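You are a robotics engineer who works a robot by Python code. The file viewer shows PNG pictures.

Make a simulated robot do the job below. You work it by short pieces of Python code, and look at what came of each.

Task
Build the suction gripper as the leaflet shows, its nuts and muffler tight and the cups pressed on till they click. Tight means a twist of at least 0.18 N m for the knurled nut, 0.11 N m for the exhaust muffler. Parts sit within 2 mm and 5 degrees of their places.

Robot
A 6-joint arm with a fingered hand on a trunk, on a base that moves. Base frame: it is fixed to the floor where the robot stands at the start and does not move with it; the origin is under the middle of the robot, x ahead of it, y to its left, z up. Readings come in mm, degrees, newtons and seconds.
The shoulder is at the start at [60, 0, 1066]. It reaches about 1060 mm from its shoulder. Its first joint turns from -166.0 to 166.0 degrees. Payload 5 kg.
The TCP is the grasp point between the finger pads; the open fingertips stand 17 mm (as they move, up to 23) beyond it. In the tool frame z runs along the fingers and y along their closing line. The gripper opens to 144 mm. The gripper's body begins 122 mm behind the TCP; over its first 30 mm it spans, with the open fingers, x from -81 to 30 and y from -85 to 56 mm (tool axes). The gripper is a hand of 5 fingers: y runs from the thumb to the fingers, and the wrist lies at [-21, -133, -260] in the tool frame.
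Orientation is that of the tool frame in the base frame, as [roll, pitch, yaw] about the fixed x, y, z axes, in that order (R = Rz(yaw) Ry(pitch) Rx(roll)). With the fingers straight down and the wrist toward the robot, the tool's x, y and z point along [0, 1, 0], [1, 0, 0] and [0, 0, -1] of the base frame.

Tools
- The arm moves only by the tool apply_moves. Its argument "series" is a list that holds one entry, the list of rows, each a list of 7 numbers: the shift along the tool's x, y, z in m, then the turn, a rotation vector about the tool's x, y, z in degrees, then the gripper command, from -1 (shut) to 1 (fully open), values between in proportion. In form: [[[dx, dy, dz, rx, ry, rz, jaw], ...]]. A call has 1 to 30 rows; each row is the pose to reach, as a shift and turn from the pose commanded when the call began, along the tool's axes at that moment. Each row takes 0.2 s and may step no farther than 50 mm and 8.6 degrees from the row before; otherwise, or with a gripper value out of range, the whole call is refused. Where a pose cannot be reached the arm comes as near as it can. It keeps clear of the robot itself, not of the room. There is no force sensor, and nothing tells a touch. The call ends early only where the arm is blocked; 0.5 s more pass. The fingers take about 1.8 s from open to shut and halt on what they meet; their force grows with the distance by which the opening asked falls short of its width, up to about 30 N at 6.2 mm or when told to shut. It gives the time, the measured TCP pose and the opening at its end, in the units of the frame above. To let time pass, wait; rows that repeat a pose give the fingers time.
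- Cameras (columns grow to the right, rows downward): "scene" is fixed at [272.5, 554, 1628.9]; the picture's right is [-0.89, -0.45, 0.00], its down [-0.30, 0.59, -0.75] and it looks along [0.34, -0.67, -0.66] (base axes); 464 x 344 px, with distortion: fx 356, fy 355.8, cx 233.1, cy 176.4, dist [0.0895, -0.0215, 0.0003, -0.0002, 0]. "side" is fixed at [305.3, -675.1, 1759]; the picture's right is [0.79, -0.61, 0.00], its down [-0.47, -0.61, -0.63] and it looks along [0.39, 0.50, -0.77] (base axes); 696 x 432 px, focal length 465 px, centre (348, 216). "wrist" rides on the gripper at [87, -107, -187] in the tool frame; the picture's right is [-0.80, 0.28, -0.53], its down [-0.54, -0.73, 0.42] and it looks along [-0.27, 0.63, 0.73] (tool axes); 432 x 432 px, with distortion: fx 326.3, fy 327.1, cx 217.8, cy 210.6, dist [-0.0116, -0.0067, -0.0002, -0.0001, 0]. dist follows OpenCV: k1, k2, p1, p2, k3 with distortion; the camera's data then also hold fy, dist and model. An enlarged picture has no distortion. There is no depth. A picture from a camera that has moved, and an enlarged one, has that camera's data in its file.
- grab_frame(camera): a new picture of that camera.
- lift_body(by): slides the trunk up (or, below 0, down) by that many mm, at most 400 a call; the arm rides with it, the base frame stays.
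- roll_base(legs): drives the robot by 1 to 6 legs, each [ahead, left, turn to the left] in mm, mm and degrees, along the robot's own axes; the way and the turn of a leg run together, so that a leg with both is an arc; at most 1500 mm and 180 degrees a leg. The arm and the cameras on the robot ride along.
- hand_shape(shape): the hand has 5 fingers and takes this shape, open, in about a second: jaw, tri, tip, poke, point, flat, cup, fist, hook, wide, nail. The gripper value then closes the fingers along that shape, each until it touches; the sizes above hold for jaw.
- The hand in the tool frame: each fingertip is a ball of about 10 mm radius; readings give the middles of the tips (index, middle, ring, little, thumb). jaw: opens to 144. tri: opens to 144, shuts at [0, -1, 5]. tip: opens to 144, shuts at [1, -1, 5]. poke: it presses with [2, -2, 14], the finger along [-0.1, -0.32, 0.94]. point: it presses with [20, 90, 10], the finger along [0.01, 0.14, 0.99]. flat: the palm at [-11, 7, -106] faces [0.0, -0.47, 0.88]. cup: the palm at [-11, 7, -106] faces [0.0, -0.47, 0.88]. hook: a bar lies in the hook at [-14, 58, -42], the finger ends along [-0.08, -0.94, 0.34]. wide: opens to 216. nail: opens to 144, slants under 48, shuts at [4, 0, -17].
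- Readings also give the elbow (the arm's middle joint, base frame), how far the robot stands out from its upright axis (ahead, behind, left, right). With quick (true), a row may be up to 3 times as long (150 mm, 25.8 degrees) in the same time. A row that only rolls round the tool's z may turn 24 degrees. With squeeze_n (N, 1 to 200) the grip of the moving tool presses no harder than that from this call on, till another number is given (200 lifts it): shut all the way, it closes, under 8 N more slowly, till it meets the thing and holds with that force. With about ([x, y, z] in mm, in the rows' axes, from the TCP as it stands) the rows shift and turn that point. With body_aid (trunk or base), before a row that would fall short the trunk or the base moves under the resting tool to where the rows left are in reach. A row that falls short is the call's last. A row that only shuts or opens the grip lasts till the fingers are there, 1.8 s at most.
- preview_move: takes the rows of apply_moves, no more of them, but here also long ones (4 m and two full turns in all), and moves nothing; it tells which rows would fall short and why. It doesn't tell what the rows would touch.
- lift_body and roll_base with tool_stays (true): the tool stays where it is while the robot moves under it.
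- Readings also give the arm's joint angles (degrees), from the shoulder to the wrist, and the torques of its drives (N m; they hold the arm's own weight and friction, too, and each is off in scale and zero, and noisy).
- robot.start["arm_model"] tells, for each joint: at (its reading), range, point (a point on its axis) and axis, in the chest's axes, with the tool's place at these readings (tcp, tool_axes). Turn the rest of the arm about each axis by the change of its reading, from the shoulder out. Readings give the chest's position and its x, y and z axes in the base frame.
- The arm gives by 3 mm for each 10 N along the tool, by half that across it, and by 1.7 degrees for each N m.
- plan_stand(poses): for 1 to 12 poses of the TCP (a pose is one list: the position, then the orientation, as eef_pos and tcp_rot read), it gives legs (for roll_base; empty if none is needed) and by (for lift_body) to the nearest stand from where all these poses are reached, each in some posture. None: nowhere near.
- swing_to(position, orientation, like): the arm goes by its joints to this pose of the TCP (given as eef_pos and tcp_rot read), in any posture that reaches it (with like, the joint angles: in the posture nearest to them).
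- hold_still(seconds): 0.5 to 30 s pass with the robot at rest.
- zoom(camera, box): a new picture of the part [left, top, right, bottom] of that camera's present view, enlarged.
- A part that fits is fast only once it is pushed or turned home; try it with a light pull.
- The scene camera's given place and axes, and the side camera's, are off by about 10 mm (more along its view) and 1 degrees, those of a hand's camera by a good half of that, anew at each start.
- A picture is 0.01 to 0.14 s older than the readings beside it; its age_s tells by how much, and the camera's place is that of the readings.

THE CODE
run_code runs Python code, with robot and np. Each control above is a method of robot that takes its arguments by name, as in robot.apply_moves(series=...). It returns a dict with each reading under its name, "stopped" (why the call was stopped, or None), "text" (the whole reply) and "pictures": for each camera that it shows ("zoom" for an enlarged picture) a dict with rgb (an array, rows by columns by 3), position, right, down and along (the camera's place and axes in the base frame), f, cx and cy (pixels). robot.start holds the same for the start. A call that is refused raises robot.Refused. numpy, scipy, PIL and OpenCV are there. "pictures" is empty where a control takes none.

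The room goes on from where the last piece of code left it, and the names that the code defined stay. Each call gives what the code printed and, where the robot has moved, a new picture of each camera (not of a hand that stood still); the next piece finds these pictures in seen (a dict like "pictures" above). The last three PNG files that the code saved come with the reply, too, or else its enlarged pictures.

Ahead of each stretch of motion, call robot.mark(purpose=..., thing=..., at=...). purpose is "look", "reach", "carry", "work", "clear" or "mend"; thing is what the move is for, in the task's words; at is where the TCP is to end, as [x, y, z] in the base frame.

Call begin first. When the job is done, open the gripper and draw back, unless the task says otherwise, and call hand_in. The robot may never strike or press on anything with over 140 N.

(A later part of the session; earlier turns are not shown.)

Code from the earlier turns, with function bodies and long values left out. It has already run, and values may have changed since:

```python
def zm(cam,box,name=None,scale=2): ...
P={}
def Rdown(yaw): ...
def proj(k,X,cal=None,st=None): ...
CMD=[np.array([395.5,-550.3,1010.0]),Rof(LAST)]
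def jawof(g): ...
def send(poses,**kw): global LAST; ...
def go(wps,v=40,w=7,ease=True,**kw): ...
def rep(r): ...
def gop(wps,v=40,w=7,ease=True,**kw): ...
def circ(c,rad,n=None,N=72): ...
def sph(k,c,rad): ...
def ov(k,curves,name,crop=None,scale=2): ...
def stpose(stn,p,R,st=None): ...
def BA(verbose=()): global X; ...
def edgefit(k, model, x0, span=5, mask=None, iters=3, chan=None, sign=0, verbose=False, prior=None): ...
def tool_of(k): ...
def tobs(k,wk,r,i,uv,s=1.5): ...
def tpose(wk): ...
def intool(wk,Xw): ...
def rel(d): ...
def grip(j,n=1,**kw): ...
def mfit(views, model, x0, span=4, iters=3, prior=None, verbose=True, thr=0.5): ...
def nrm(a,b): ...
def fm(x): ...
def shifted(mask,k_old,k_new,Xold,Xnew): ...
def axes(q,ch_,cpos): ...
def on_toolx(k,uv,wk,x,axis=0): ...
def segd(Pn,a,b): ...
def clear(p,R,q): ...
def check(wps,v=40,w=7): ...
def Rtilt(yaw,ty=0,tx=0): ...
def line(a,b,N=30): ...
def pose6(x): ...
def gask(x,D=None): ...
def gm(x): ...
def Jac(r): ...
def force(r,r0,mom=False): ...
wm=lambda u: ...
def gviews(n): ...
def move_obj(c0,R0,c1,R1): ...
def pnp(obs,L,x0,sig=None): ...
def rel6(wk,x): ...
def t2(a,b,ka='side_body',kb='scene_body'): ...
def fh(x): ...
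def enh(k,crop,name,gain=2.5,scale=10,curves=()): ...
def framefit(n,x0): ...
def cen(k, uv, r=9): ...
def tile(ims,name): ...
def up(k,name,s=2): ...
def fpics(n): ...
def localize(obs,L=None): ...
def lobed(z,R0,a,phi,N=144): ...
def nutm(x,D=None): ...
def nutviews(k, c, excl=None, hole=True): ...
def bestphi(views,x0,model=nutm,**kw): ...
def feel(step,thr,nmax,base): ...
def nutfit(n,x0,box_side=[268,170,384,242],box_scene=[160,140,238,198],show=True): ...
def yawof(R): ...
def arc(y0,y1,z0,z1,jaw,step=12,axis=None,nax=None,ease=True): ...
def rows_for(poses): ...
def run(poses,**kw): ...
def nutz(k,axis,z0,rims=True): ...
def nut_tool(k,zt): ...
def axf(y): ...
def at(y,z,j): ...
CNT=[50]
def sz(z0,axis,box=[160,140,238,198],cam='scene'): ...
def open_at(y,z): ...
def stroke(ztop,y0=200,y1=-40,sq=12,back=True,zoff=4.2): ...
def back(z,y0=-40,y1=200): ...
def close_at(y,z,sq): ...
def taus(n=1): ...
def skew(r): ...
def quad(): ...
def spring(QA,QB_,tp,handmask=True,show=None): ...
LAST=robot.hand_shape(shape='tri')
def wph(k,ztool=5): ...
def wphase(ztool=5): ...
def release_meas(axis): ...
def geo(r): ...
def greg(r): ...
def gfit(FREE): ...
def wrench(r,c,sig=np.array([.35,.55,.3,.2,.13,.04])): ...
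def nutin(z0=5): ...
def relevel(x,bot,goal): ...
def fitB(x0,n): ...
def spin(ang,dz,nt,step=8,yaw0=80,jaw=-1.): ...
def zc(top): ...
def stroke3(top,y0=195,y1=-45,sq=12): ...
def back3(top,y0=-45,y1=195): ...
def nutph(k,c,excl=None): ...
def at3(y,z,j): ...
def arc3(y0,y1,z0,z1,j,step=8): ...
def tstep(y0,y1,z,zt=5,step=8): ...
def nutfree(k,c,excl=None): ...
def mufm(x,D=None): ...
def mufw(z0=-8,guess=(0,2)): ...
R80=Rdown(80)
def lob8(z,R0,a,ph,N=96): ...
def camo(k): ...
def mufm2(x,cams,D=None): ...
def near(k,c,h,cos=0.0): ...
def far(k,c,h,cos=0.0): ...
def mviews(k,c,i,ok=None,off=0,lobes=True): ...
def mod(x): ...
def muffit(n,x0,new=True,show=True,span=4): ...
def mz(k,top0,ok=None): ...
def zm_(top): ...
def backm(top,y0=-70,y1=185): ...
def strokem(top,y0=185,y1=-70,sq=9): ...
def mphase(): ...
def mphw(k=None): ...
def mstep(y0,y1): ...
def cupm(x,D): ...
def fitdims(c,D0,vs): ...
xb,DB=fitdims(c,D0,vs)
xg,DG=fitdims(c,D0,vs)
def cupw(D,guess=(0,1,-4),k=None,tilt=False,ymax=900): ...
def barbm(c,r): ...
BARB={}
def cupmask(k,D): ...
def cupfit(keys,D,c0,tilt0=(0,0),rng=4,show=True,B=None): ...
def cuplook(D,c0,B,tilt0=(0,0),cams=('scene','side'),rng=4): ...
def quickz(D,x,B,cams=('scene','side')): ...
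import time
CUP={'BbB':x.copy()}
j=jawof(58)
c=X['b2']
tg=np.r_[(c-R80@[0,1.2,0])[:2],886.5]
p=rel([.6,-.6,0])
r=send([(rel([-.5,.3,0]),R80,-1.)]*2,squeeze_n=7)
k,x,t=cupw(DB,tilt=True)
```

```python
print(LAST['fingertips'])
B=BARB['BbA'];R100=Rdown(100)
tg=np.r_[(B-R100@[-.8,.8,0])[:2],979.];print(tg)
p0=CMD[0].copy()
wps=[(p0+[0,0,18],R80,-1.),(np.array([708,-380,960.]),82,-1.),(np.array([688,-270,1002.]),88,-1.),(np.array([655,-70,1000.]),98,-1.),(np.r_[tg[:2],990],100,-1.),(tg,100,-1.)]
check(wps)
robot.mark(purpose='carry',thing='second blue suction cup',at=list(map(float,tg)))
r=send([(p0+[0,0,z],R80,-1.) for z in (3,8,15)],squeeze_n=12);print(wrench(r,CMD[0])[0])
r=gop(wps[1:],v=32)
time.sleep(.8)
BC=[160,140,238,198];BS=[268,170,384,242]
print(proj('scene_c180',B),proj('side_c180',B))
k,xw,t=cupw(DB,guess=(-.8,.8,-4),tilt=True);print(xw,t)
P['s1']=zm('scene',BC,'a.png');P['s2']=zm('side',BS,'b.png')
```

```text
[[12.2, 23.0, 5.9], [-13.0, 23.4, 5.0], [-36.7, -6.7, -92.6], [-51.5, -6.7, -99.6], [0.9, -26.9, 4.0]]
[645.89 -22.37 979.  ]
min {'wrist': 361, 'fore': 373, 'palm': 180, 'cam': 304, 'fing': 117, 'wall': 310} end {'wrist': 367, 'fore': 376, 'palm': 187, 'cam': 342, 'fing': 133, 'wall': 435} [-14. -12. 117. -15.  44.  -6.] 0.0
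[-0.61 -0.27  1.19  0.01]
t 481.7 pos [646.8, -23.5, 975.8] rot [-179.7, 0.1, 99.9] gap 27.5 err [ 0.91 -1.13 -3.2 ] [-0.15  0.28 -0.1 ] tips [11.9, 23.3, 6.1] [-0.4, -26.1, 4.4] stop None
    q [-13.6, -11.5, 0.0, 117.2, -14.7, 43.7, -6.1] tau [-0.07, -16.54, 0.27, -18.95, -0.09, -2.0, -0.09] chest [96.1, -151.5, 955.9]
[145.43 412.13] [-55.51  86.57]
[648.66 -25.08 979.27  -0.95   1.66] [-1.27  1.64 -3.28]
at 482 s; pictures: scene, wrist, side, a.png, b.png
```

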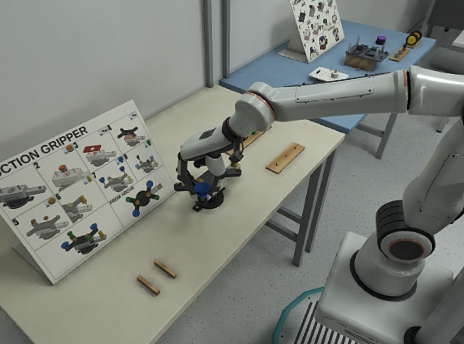

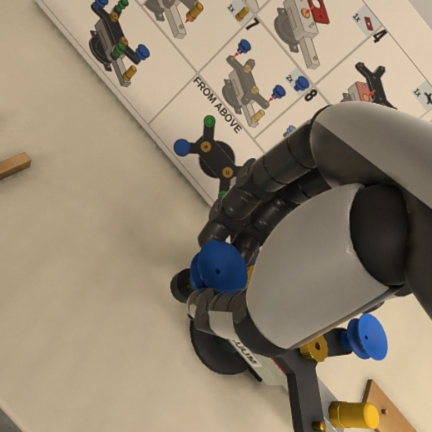

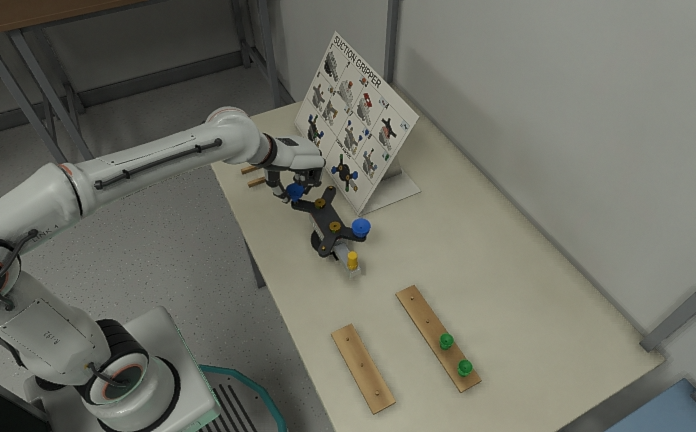

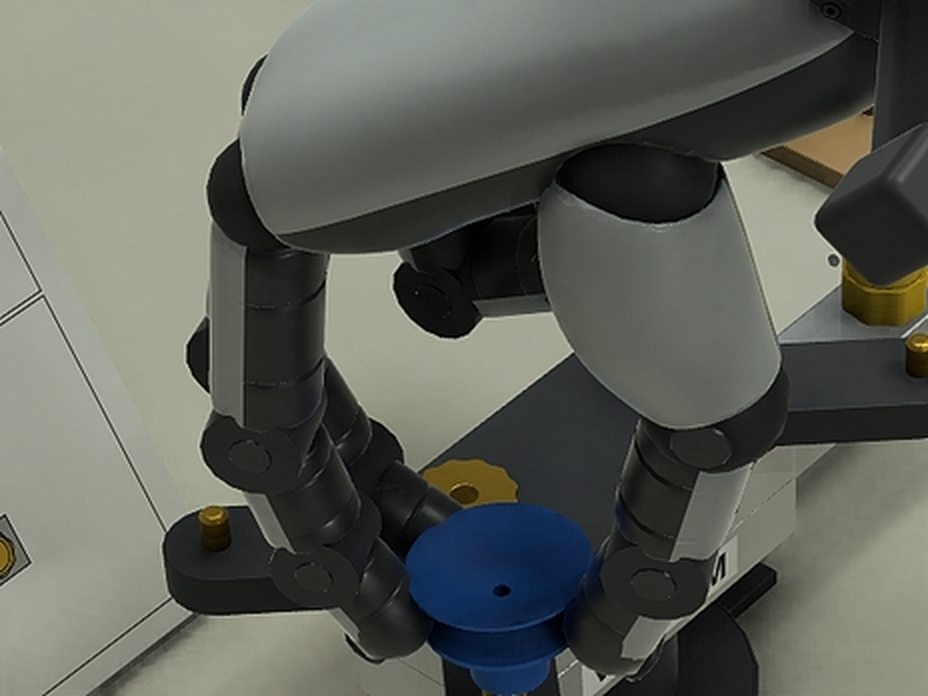

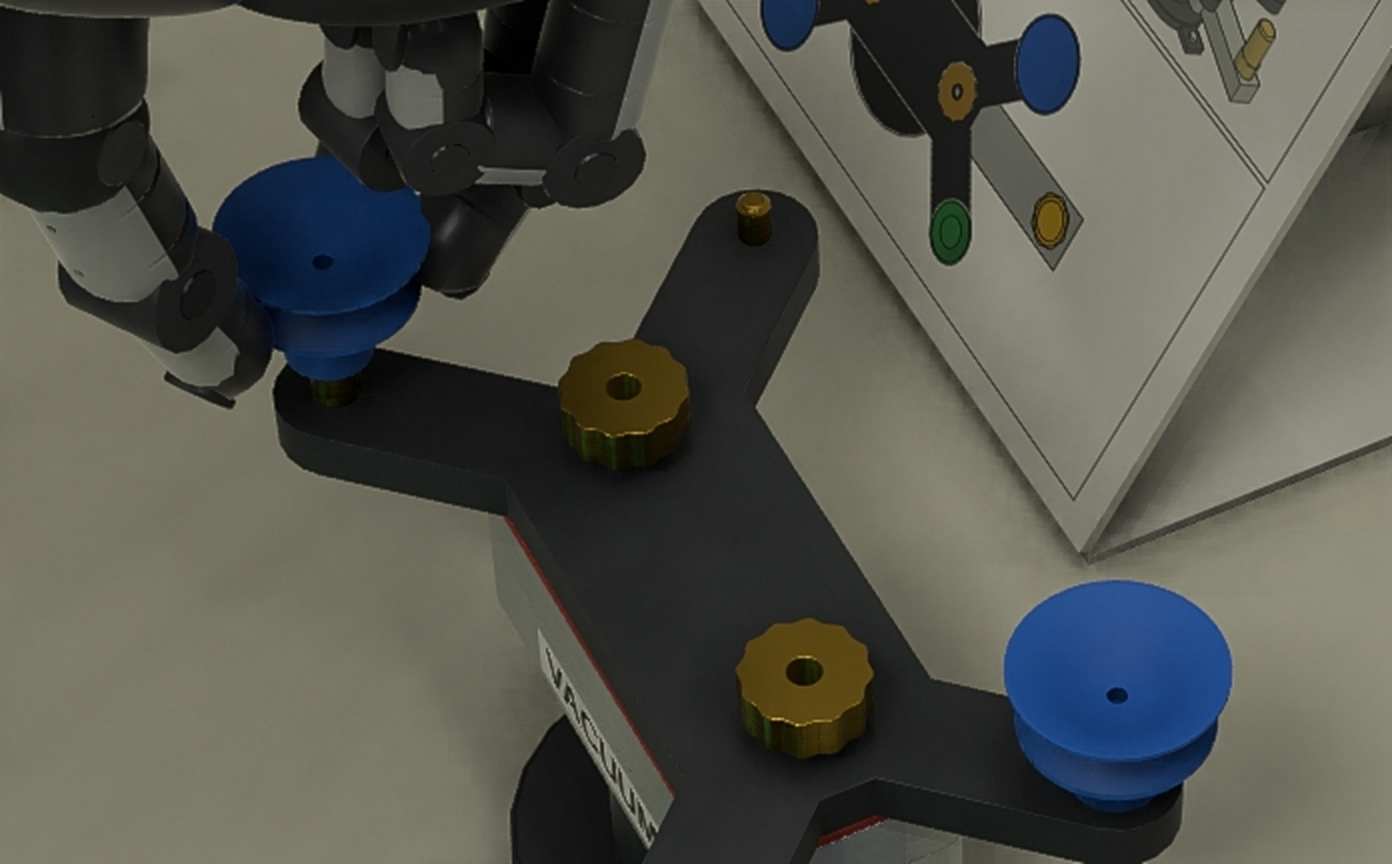

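```python
BC=[160,158,238,216];BS=[250,160,366,232]
x,bot,ks=cuplook(DB,[647,-23.5,980],B)
print(wrench(LAST,B)[0])
```

```text
[('scene_c185', 0, 66, 0.35), ('scene_c185', 1, 22, 0.63), ('scene_c185', 2, 23, 0.2), ('scene_c185', 3, 24, 0.21), ('side_c185', 0, 39, 0.2), ('side_c185', 1, 19, 0.2), ('side_c185', 2, 22, 0.61), ('side_c185', 3, 24, 0.2)]
cup [647.15 -24.14 978.92  -0.28   1.96] bottom [646.05 -24.29 946.8 ] ('off', array([-0.77, -1.27,  3.16]))
[ 0.13  0.28 -0.41 -0.03]
at 482 s; pictures: a.png
```

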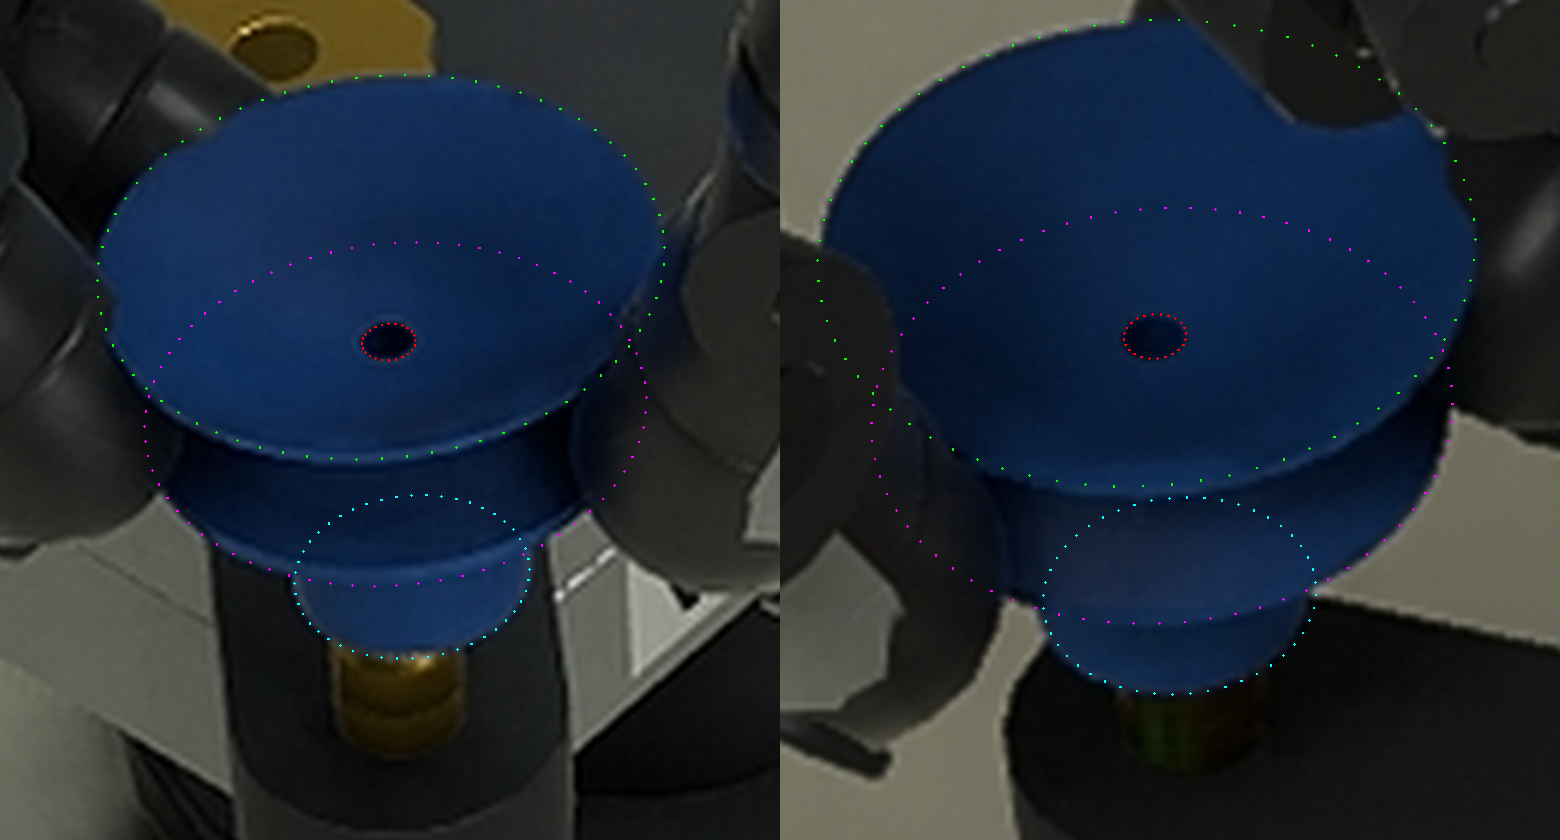

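```python
p,R=relevel(x,bot,B+[0,0,0.])
robot.mark(purpose='carry',thing='second blue suction cup',at=list(map(float,p)))
r=go([(p,R,-1.)],v=2,w=1.2)
time.sleep(.8)
x,bot,ks=cuplook(DB,B+[0,0,32],B);print(wrench(LAST,B)[0])
```

```text
t 482.9 pos [644.7, -21.6, 973.9] rot [178.2, 0.3, 99.8] gap 27.6 err [-0.86 -0.34 -1.93] [-0.26  0.14 -0.2 ] tips [11.9, 23.3, 6.1] [-0.4, -26.1, 4.4] stop None
    q [-14.0, -13.0, 0.0, 119.6, -14.7, 40.1, -4.0] tau [-0.26, -16.6, 0.65, -18.95, -0.07, -2.16, 0.04] chest [96.0, -151.5, 955.9]
[('scene_c186', 0, 67, 0.2), ('scene_c186', 1, 21, 0.26), ('scene_c186', 2, 22, 0.23), ('scene_c186', 3, 24, 0.11), ('side_c186', 0, 32, 0.09), ('side_c186', 1, 20, 0.22), ('side_c186', 2, 22, 0.33), ('side_c186', 3, 24, 0.21)]
cup [646.04 -22.79 976.53   0.09   0.58] bottom [645.71 -22.74 944.39] ('off', array([-1.11,  0.28,  0.75]))
[ 0.01 -0.12 -0.53  0.09]
at 483 s; pictures: scene, wrist, side, a.png
```

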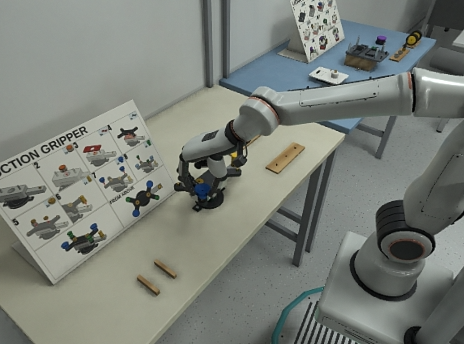

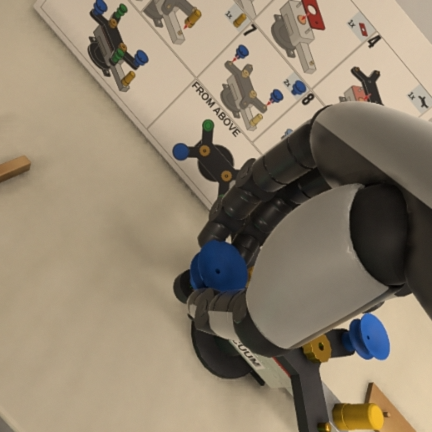

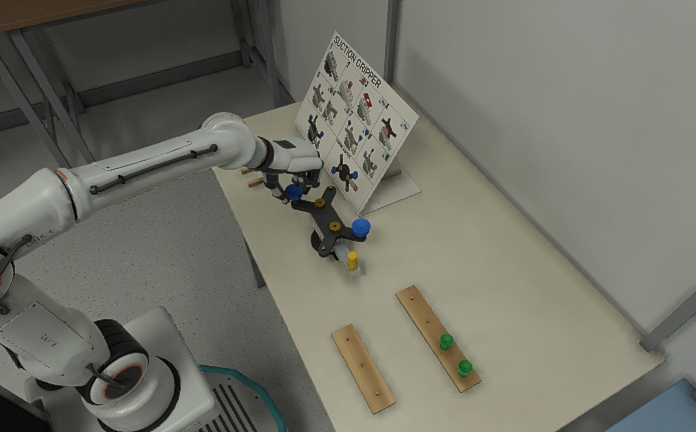

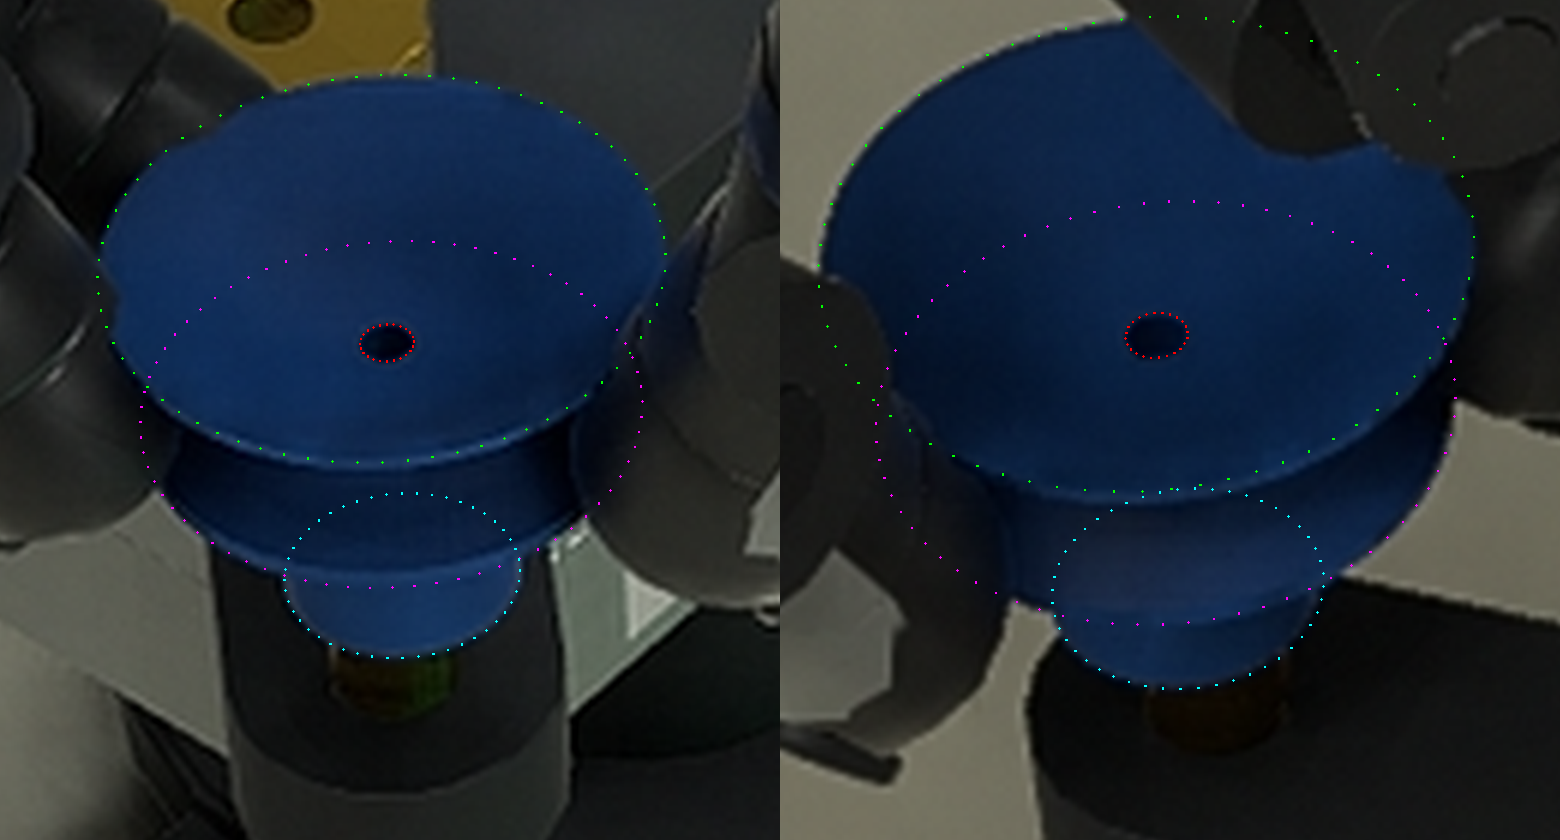

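```python
p0=CMD[0]+[1.1,-.2,0]
robot.mark(purpose='work',thing='second blue suction cup',at=list(map(float,p0-[0,0,12])))
r=send([(p0+[0,0,-z],CMD[1],-1.) for z in (1,3.5,6.5)],squeeze_n=15)
w=wrench(r,B)[0];print(r['time'],CMD[0].round(1),r['eef_pos'],r['tcp_rot'],r['finger_gap'],w)
time.sleep(.4)
x,bot,ks=cuplook(DB,B+[0,0,28],B)
```

```text
483.9 [646.7 -21.5 969.3] [645.9, -22.1, 968.8] [177.9, 0.3, 99.9] 28.0 [ 0.11 -0.63  4.63  0.11]
[('scene_c187', 0, 67, 0.4), ('scene_c187', 1, 20, 0.6), ('scene_c187', 2, 21, 0.21), ('scene_c187', 3, 24, 0.2), ('side_c187', 0, 35, 0.2), ('side_c187', 1, 21, 0.38), ('side_c187', 2, 22, 0.89), ('side_c187', 3, 24, 0.2)]
cup [647.14 -23.   972.07  -0.47  -0.24] bottom [647.28 -23.26 939.93] ('off', array([ 0.46, -0.24, -3.71]))
at 484 s; pictures: scene, wrist, side, a.png
```

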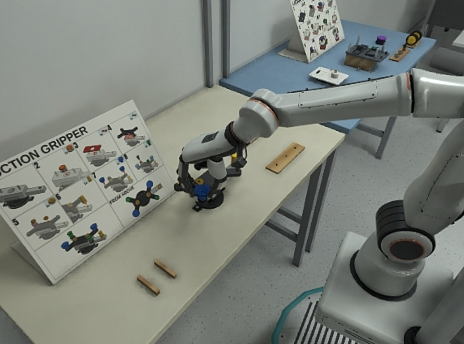

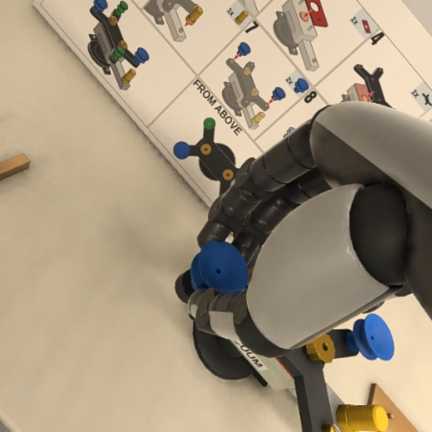

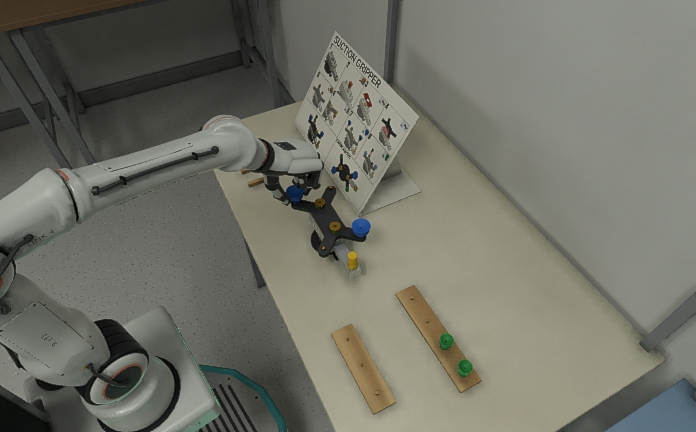

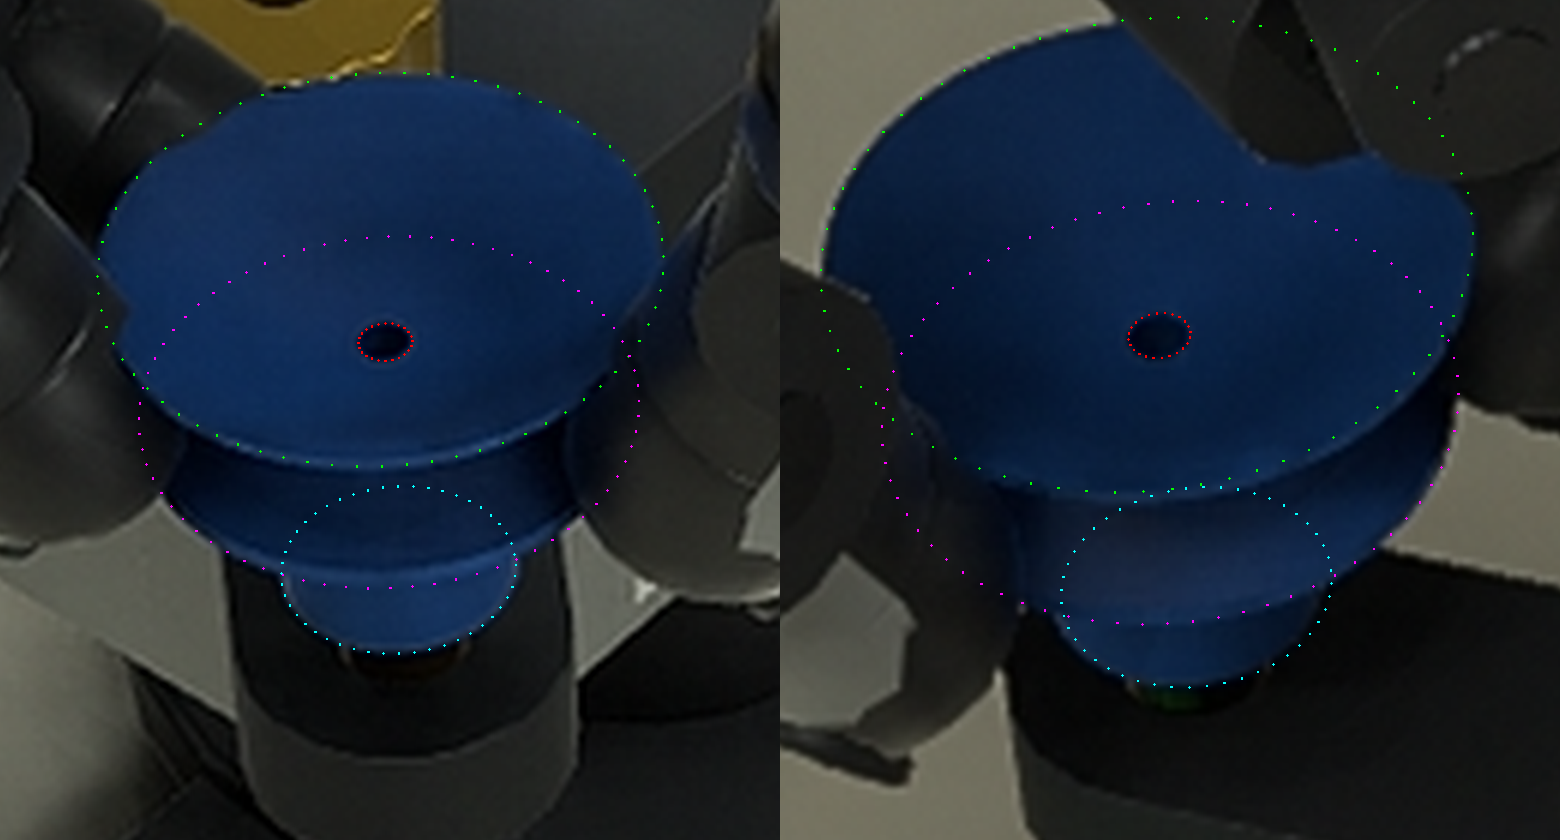

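```python
p0=CMD[0].copy()
r=send([(np.r_[p0[:2],z],CMD[1],-1.) for z in (966.5,963.5,960.5,958,956)])
w=wrench(r,B)[0];print(r['time'],CMD[0].round(1),r['eef_pos'],r['tcp_rot'],r['finger_gap'],w)
time.sleep(.3)
x,bot,ks=cuplook(DB,B+[0,0,23],B)
```

```text
485.2 [646.7 -21.5 956. ] [646.2, -22.1, 961.1] [177.8, 0.2, 99.9] 28.2 [ 0.18 -0.44 11.4  -0.06]
[('scene_c188', 0, 68, 0.39), ('scene_c188', 1, 23, 0.19), ('scene_c188', 2, 22, 0.34), ('scene_c188', 3, 24, 0.2), ('side_c188', 0, 48, 0.67), ('side_c188', 1, 20, 0.2), ('side_c188', 2, 21, 0.69), ('side_c188', 3, 24, 0.21)]
cup [646.96 -23.18 964.96   0.33  -0.15] bottom [647.04 -22.99 932.82] ('off', array([  0.23,   0.03, -10.82]))
at 485 s; pictures: scene, wrist, side, a.png
```

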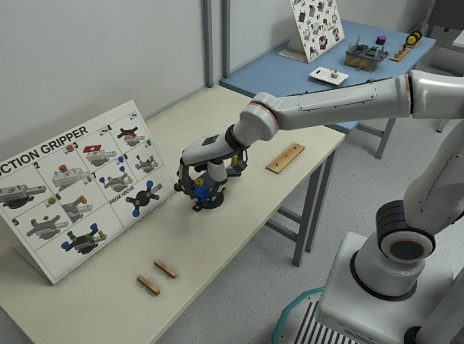

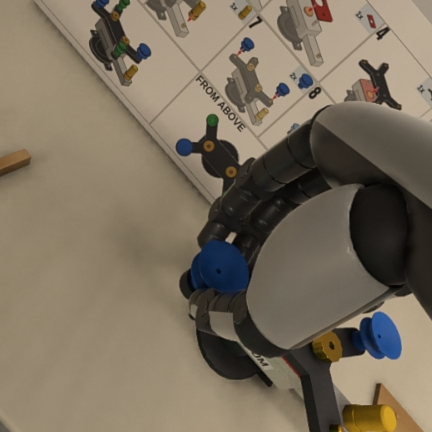

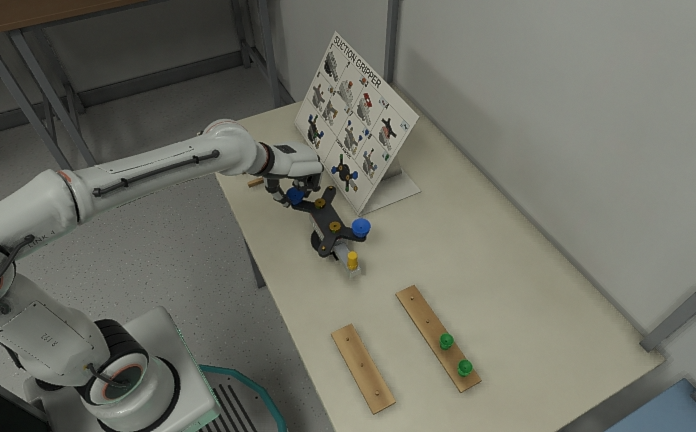

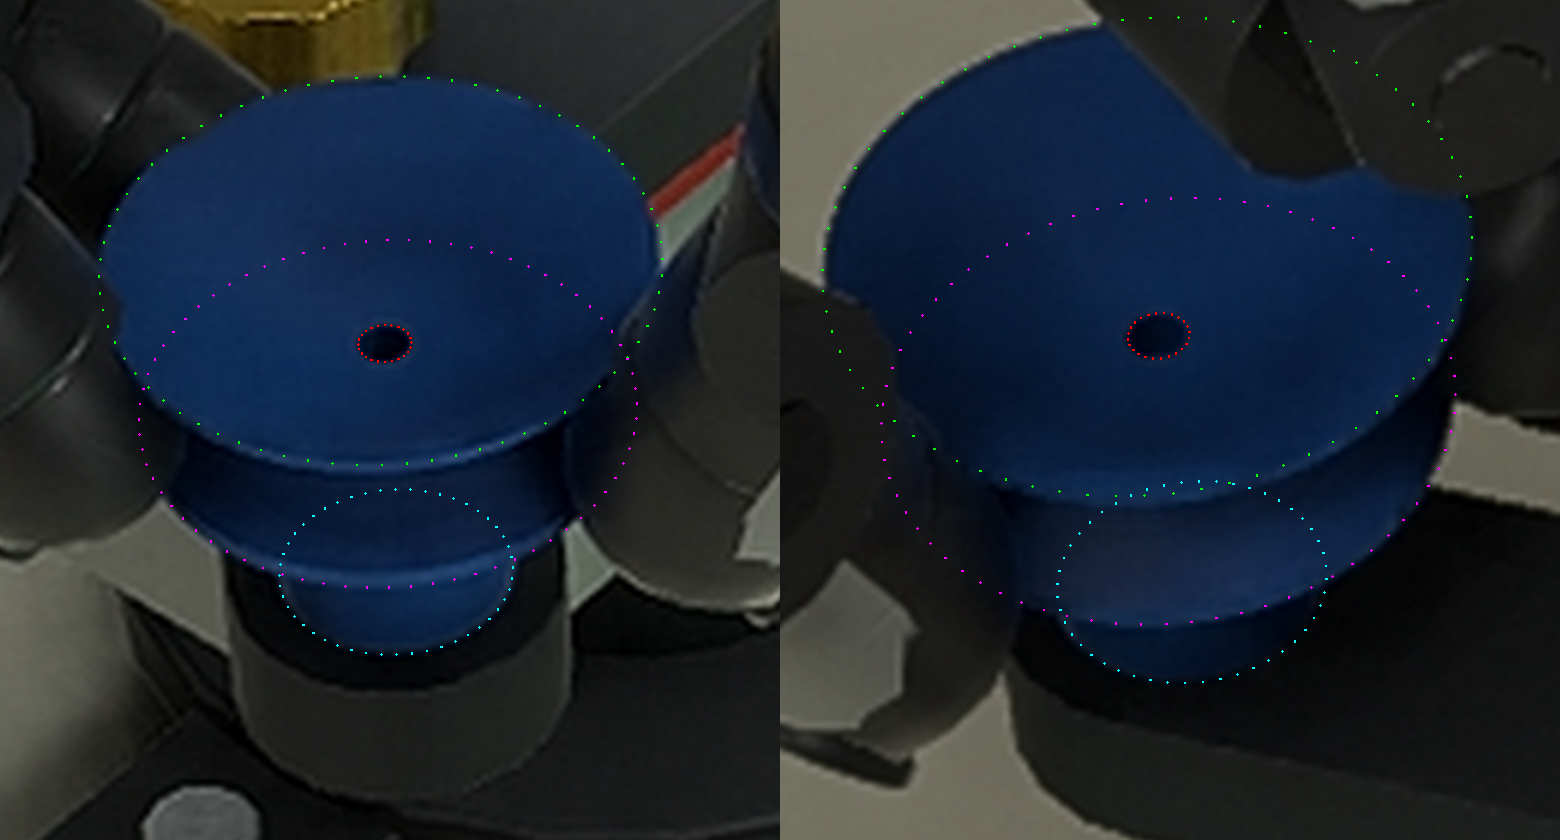

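```python
robot.mark(purpose='work',thing='second blue suction cup (light pull)',at=[646.7,-21.5,964])
p0=CMD[0].copy()
r=send([(np.r_[p0[:2],z],CMD[1],-1.) for z in (960,964,966.5)])
time.sleep(.4)
print(r['time'],CMD[0].round(1),r['eef_pos'],r['tcp_rot'],r['finger_gap'],wrench(r,B)[0])
x,bot,ks=cuplook(DB,B+[0,0,21.5],B)
```

```text
486.1 [646.7 -21.5 966.5] [646.1, -22.5, 962.5] [178.1, 0.1, 100.0] 28.1 [ 2.47 -0.78 -3.93  0.08]
[('scene_c189', 0, 60, 0.4), ('scene_c189', 1, 22, 0.23), ('scene_c189', 2, 22, 0.21), ('scene_c189', 3, 24, 0.21), ('side_c189', 0, 44, 0.48), ('side_c189', 1, 18, 0.04), ('side_c189', 2, 20, 0.83), ('side_c189', 3, 24, 0.21)]
cup [646.92 -23.14 964.79  -0.03  -0.49] bottom [647.19 -23.16 932.65] ('off', array([  0.37,  -0.14, -10.99]))
at 486 s; pictures: scene, wrist, side, a.png
```

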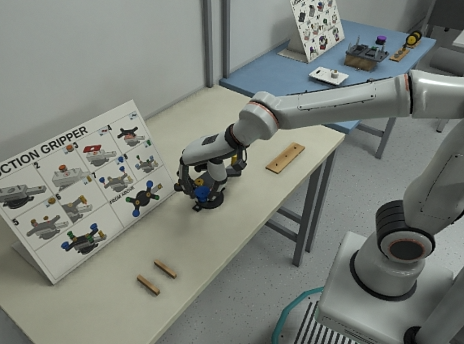

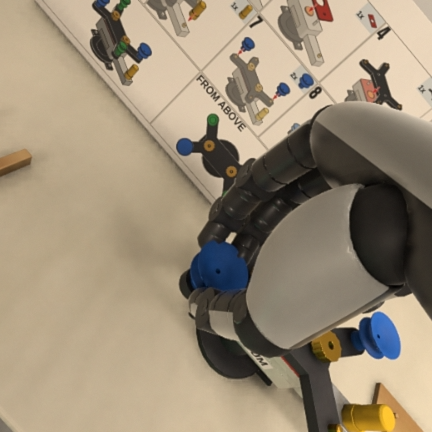

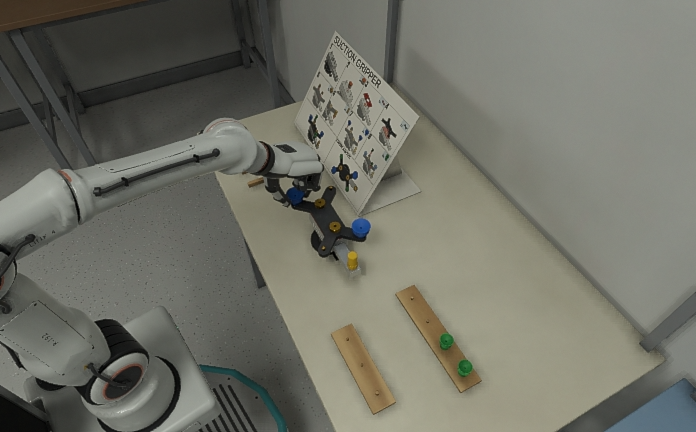

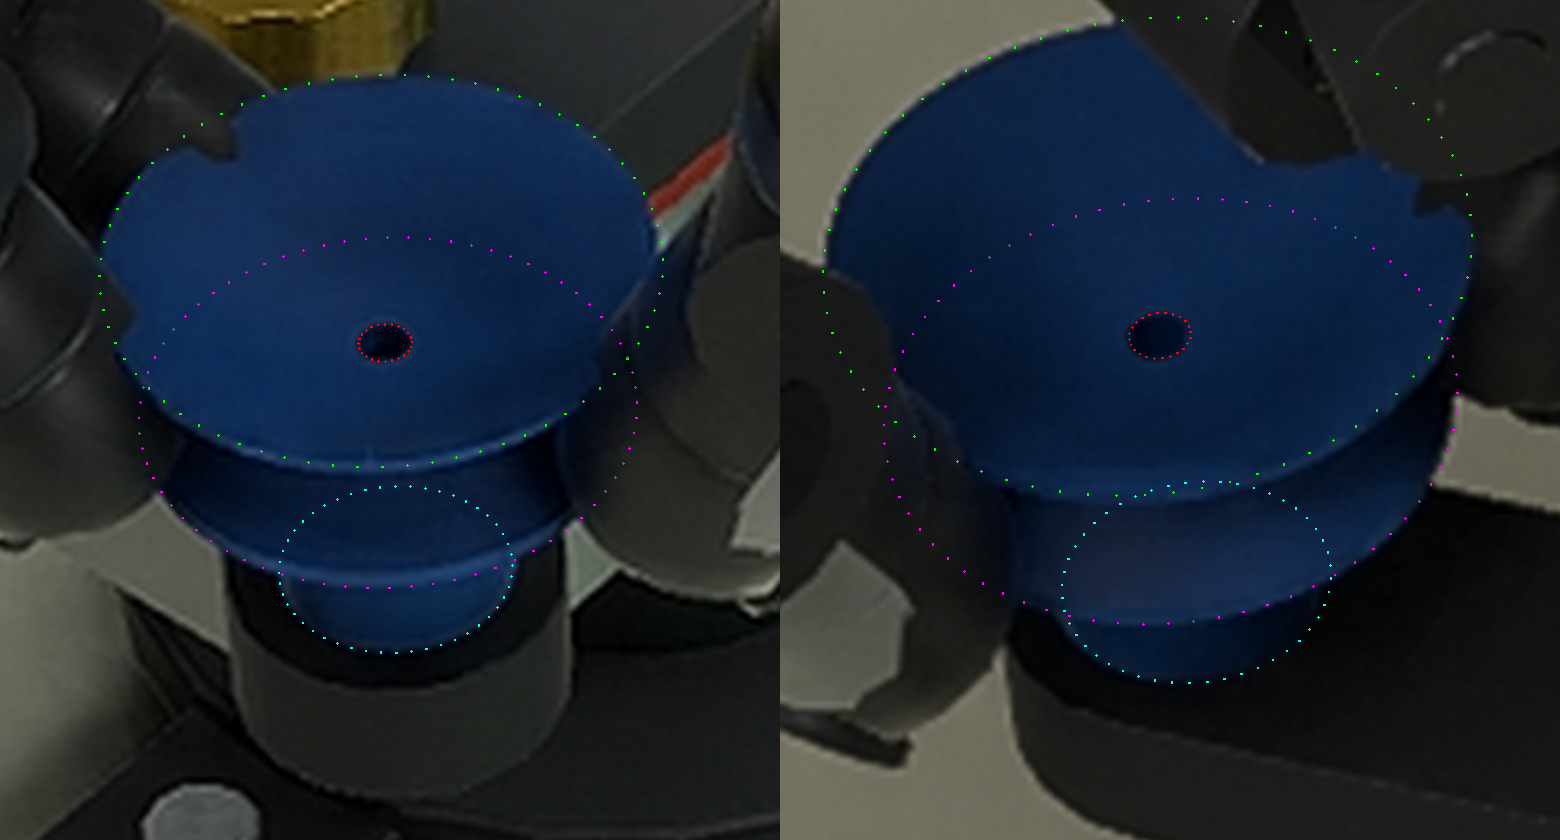

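```python
CUP['BbA']=x.copy()
robot.mark(purpose='clear',thing='second blue suction cup',at=[646.7,-21.5,995])
j=jawof(58);jg=jawof(44)
send([(np.r_[CMD[0][:2],964.],CMD[1],-1.)])
r=send([(CMD[0],CMD[1],j)]);print(r['finger_gap'],r['eef_pos'])
c=X['g1'];tg=np.r_[(c-R80@[0,1.5,0])[:2],886.];print(tg)
robot.mark(purpose='reach',thing='first green suction cup',at=list(map(float,tg)))
r=gop([(np.r_[CMD[0][:2],995],100,j),(np.array([675,-200,998]),90,j),(np.array([690,-300,990]),85,jg),(np.r_[tg[:2]+[0,12],935],80,jg),(np.r_[tg[:2],914],80,jg)],v=34)
time.sleep(.8)
k,x,t=cupw(DG,guess=(0,1,25));print(x,t)
ov(k,cupm(x,DG),'a.png')
CNT[0]+=1;k='scene_n%d'%CNT[0];P[k]=zm('scene',[175,140,253,198],'b.png')
print(nutph(k,np.array([685.6,-68.2,948.0])),nutph(k,np.array([672.0,-147.15,947.9])),mz(k,943))
```

```text
59.0 [644.9, -21.7, 962.1]
[ 704.27 -478.67  886.  ]
t 493.2 pos [703.7, -478.3, 913.1] rot [-180.0, 0.1, 80.2] gap 45.4 err [-0.57  0.37 -0.9 ] [-0.1   0.02  0.2 ] tips [13.0, 31.7, 6.1] [0.8, -34.1, 4.8] stop None
    q [37.7, 14.7, 0.0, 96.8, 15.7, 44.3, -56.9] tau [-0.33, -28.54, 0.14, -18.03, 1.07, -0.96, 0.05] chest [95.6, -152.5, 956.7]
[ 704.87 -478.62  889.88   -0.      0.  ] [ 0.39  3.23 24.37]
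[685.6  -68.2  948.05  15.79] [ 672.   -147.15  947.9    20.23] (np.float64(943.2), np.float64(3.3))
at 493 s; pictures: scene, wrist, side, a.png, b.png
```

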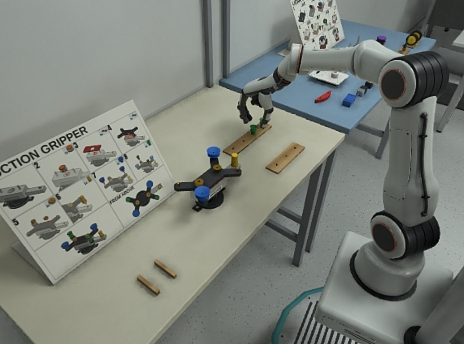

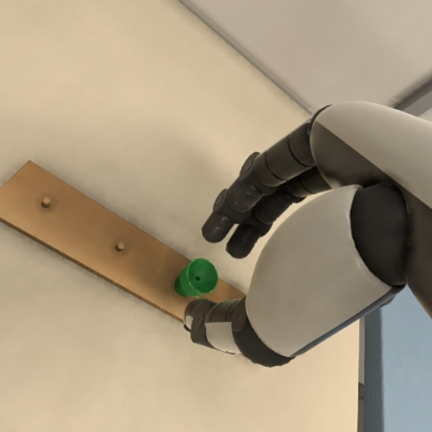

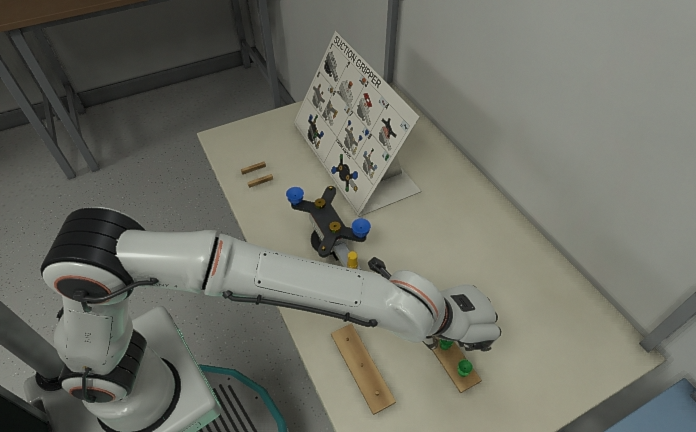

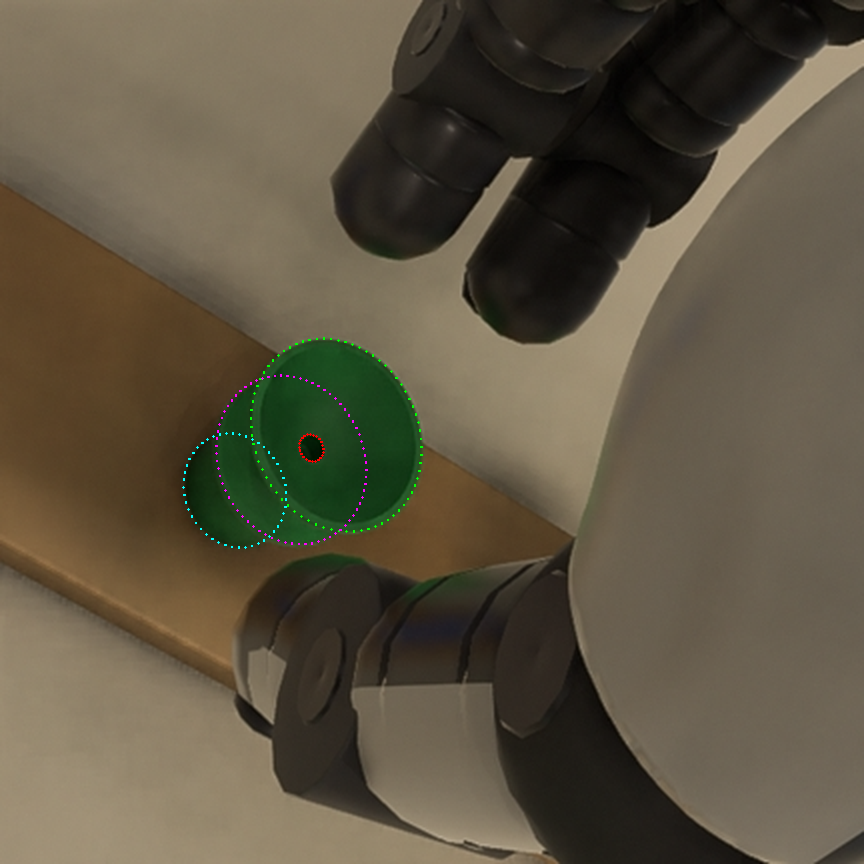

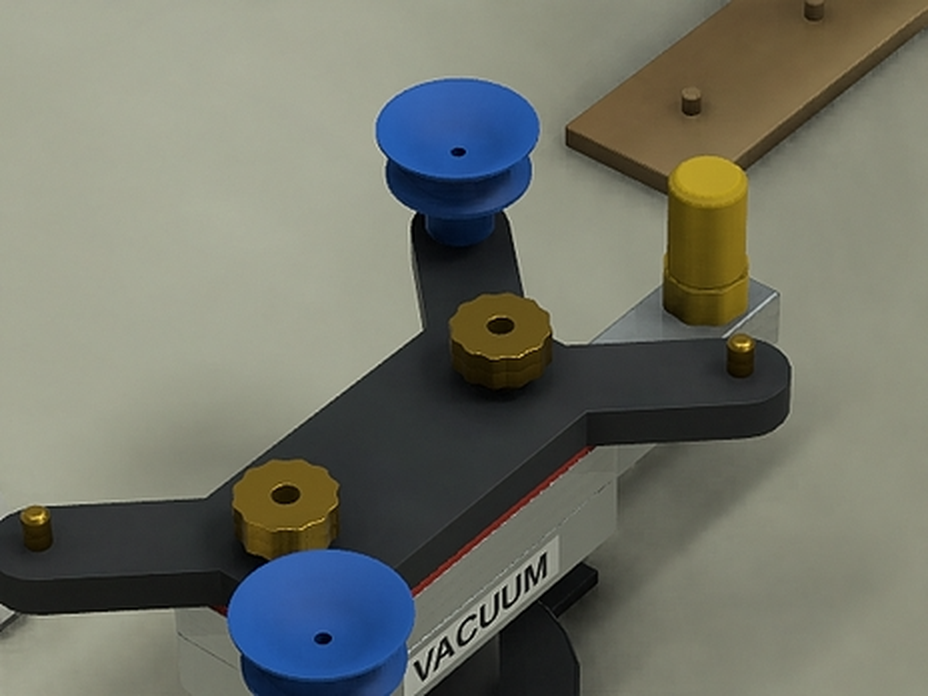

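```python
p=rel([.1,1.3,0]);p[2]=886.6
r=go([(p,R80,jg)],v=14)
time.sleep(.8)
k,x,t=cupw(DG,guess=(0,1.5,-3));print(x,t)
ov(k,cupm(x,DG),'a.png')
```

```text
t 494.3 pos [706.6, -478.3, 885.6] rot [-179.9, 0.1, 80.2] gap 45.4 err [ 1.03  0.5  -1.  ] [-0.08  0.12  0.2 ] tips [13.0, 31.7, 6.1] [0.8, -34.1, 4.8] stop None
    q [37.4, 16.4, 0.0, 98.6, 18.8, 40.6, -58.3] tau [-0.55, -29.58, -0.12, -17.98, 1.19, -1.05, -0.09] chest [95.7, -152.6, 956.7]
[ 707.34 -478.85  889.68    0.      0.  ] [-1.09  0.2  -4.22]
at 494 s; pictures: scene, wrist, side, a.png
```

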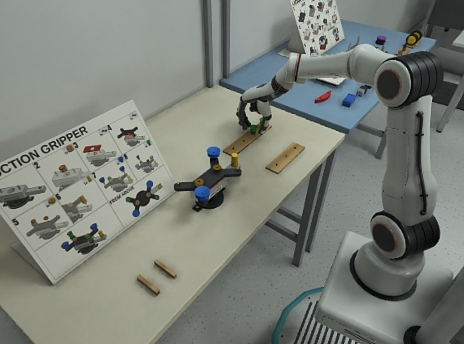

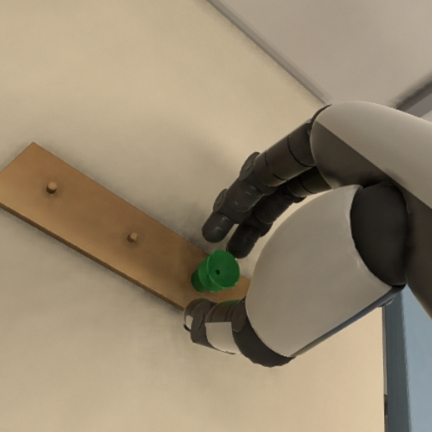

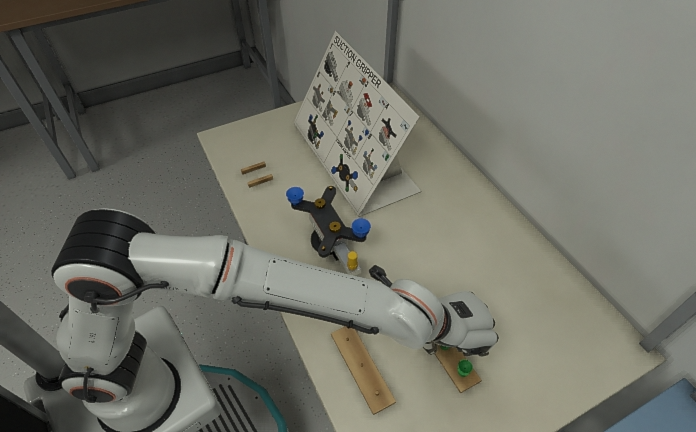

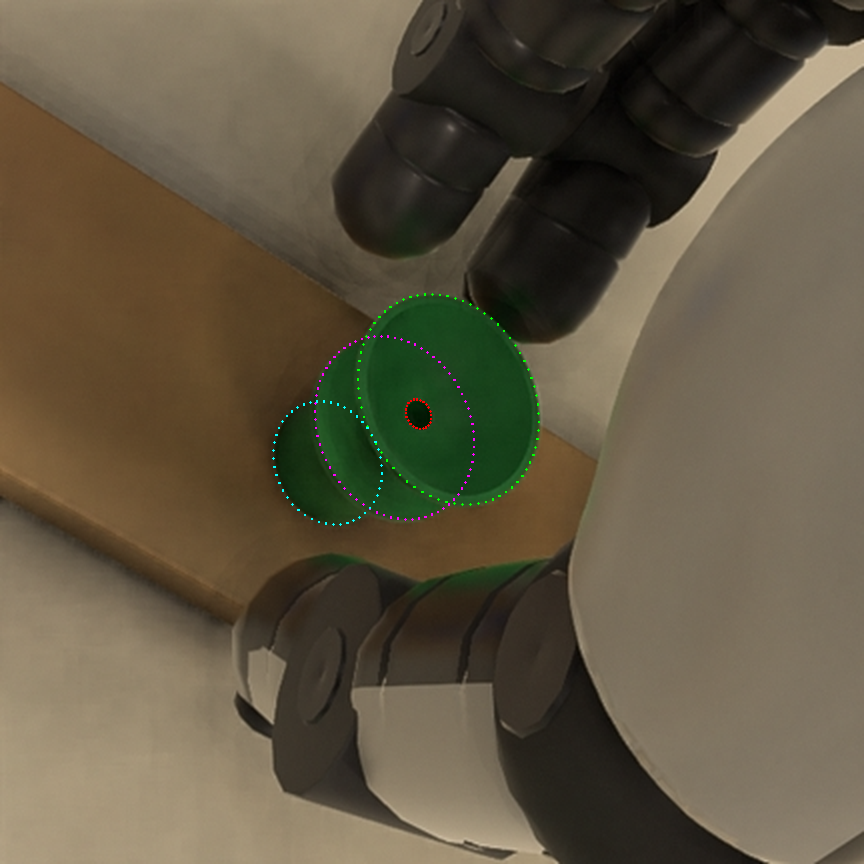

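```python
r=send([(rel([0,-1.4,-.7]),R80,-1.)]*2,squeeze_n=7);rep(r)
time.sleep(.5)
k,x,t=cupw(DG,tilt=True);print(x,t,wrench(r,x[:3])[0])
ov(k,cupm(x,DG),'a.png')
```

```text
t 495.2 pos [703.4, -477.2, 886.1] rot [-180.0, 0.1, 80.2] gap 28.9 err [-0.79  1.36 -1.2 ] [-0.1   0.02  0.2 ] tips [11.4, 20.5, 6.5] [2.0, -27.0, 4.3] stop None
    q [37.6, 16.1, 0.0, 98.8, 19.0, 40.7, -58.5] tau [-0.58, -28.2, 0.67, -18.17, 1.04, -0.89, 0.02] chest [95.6, -152.6, 956.7]
[ 703.82 -478.64  889.51   -2.55   -3.09] [ 0.03 -0.14 -2.24] [-0.15 -0.44  0.02  0.05]
at 496 s; pictures: scene, wrist, side, a.png
```

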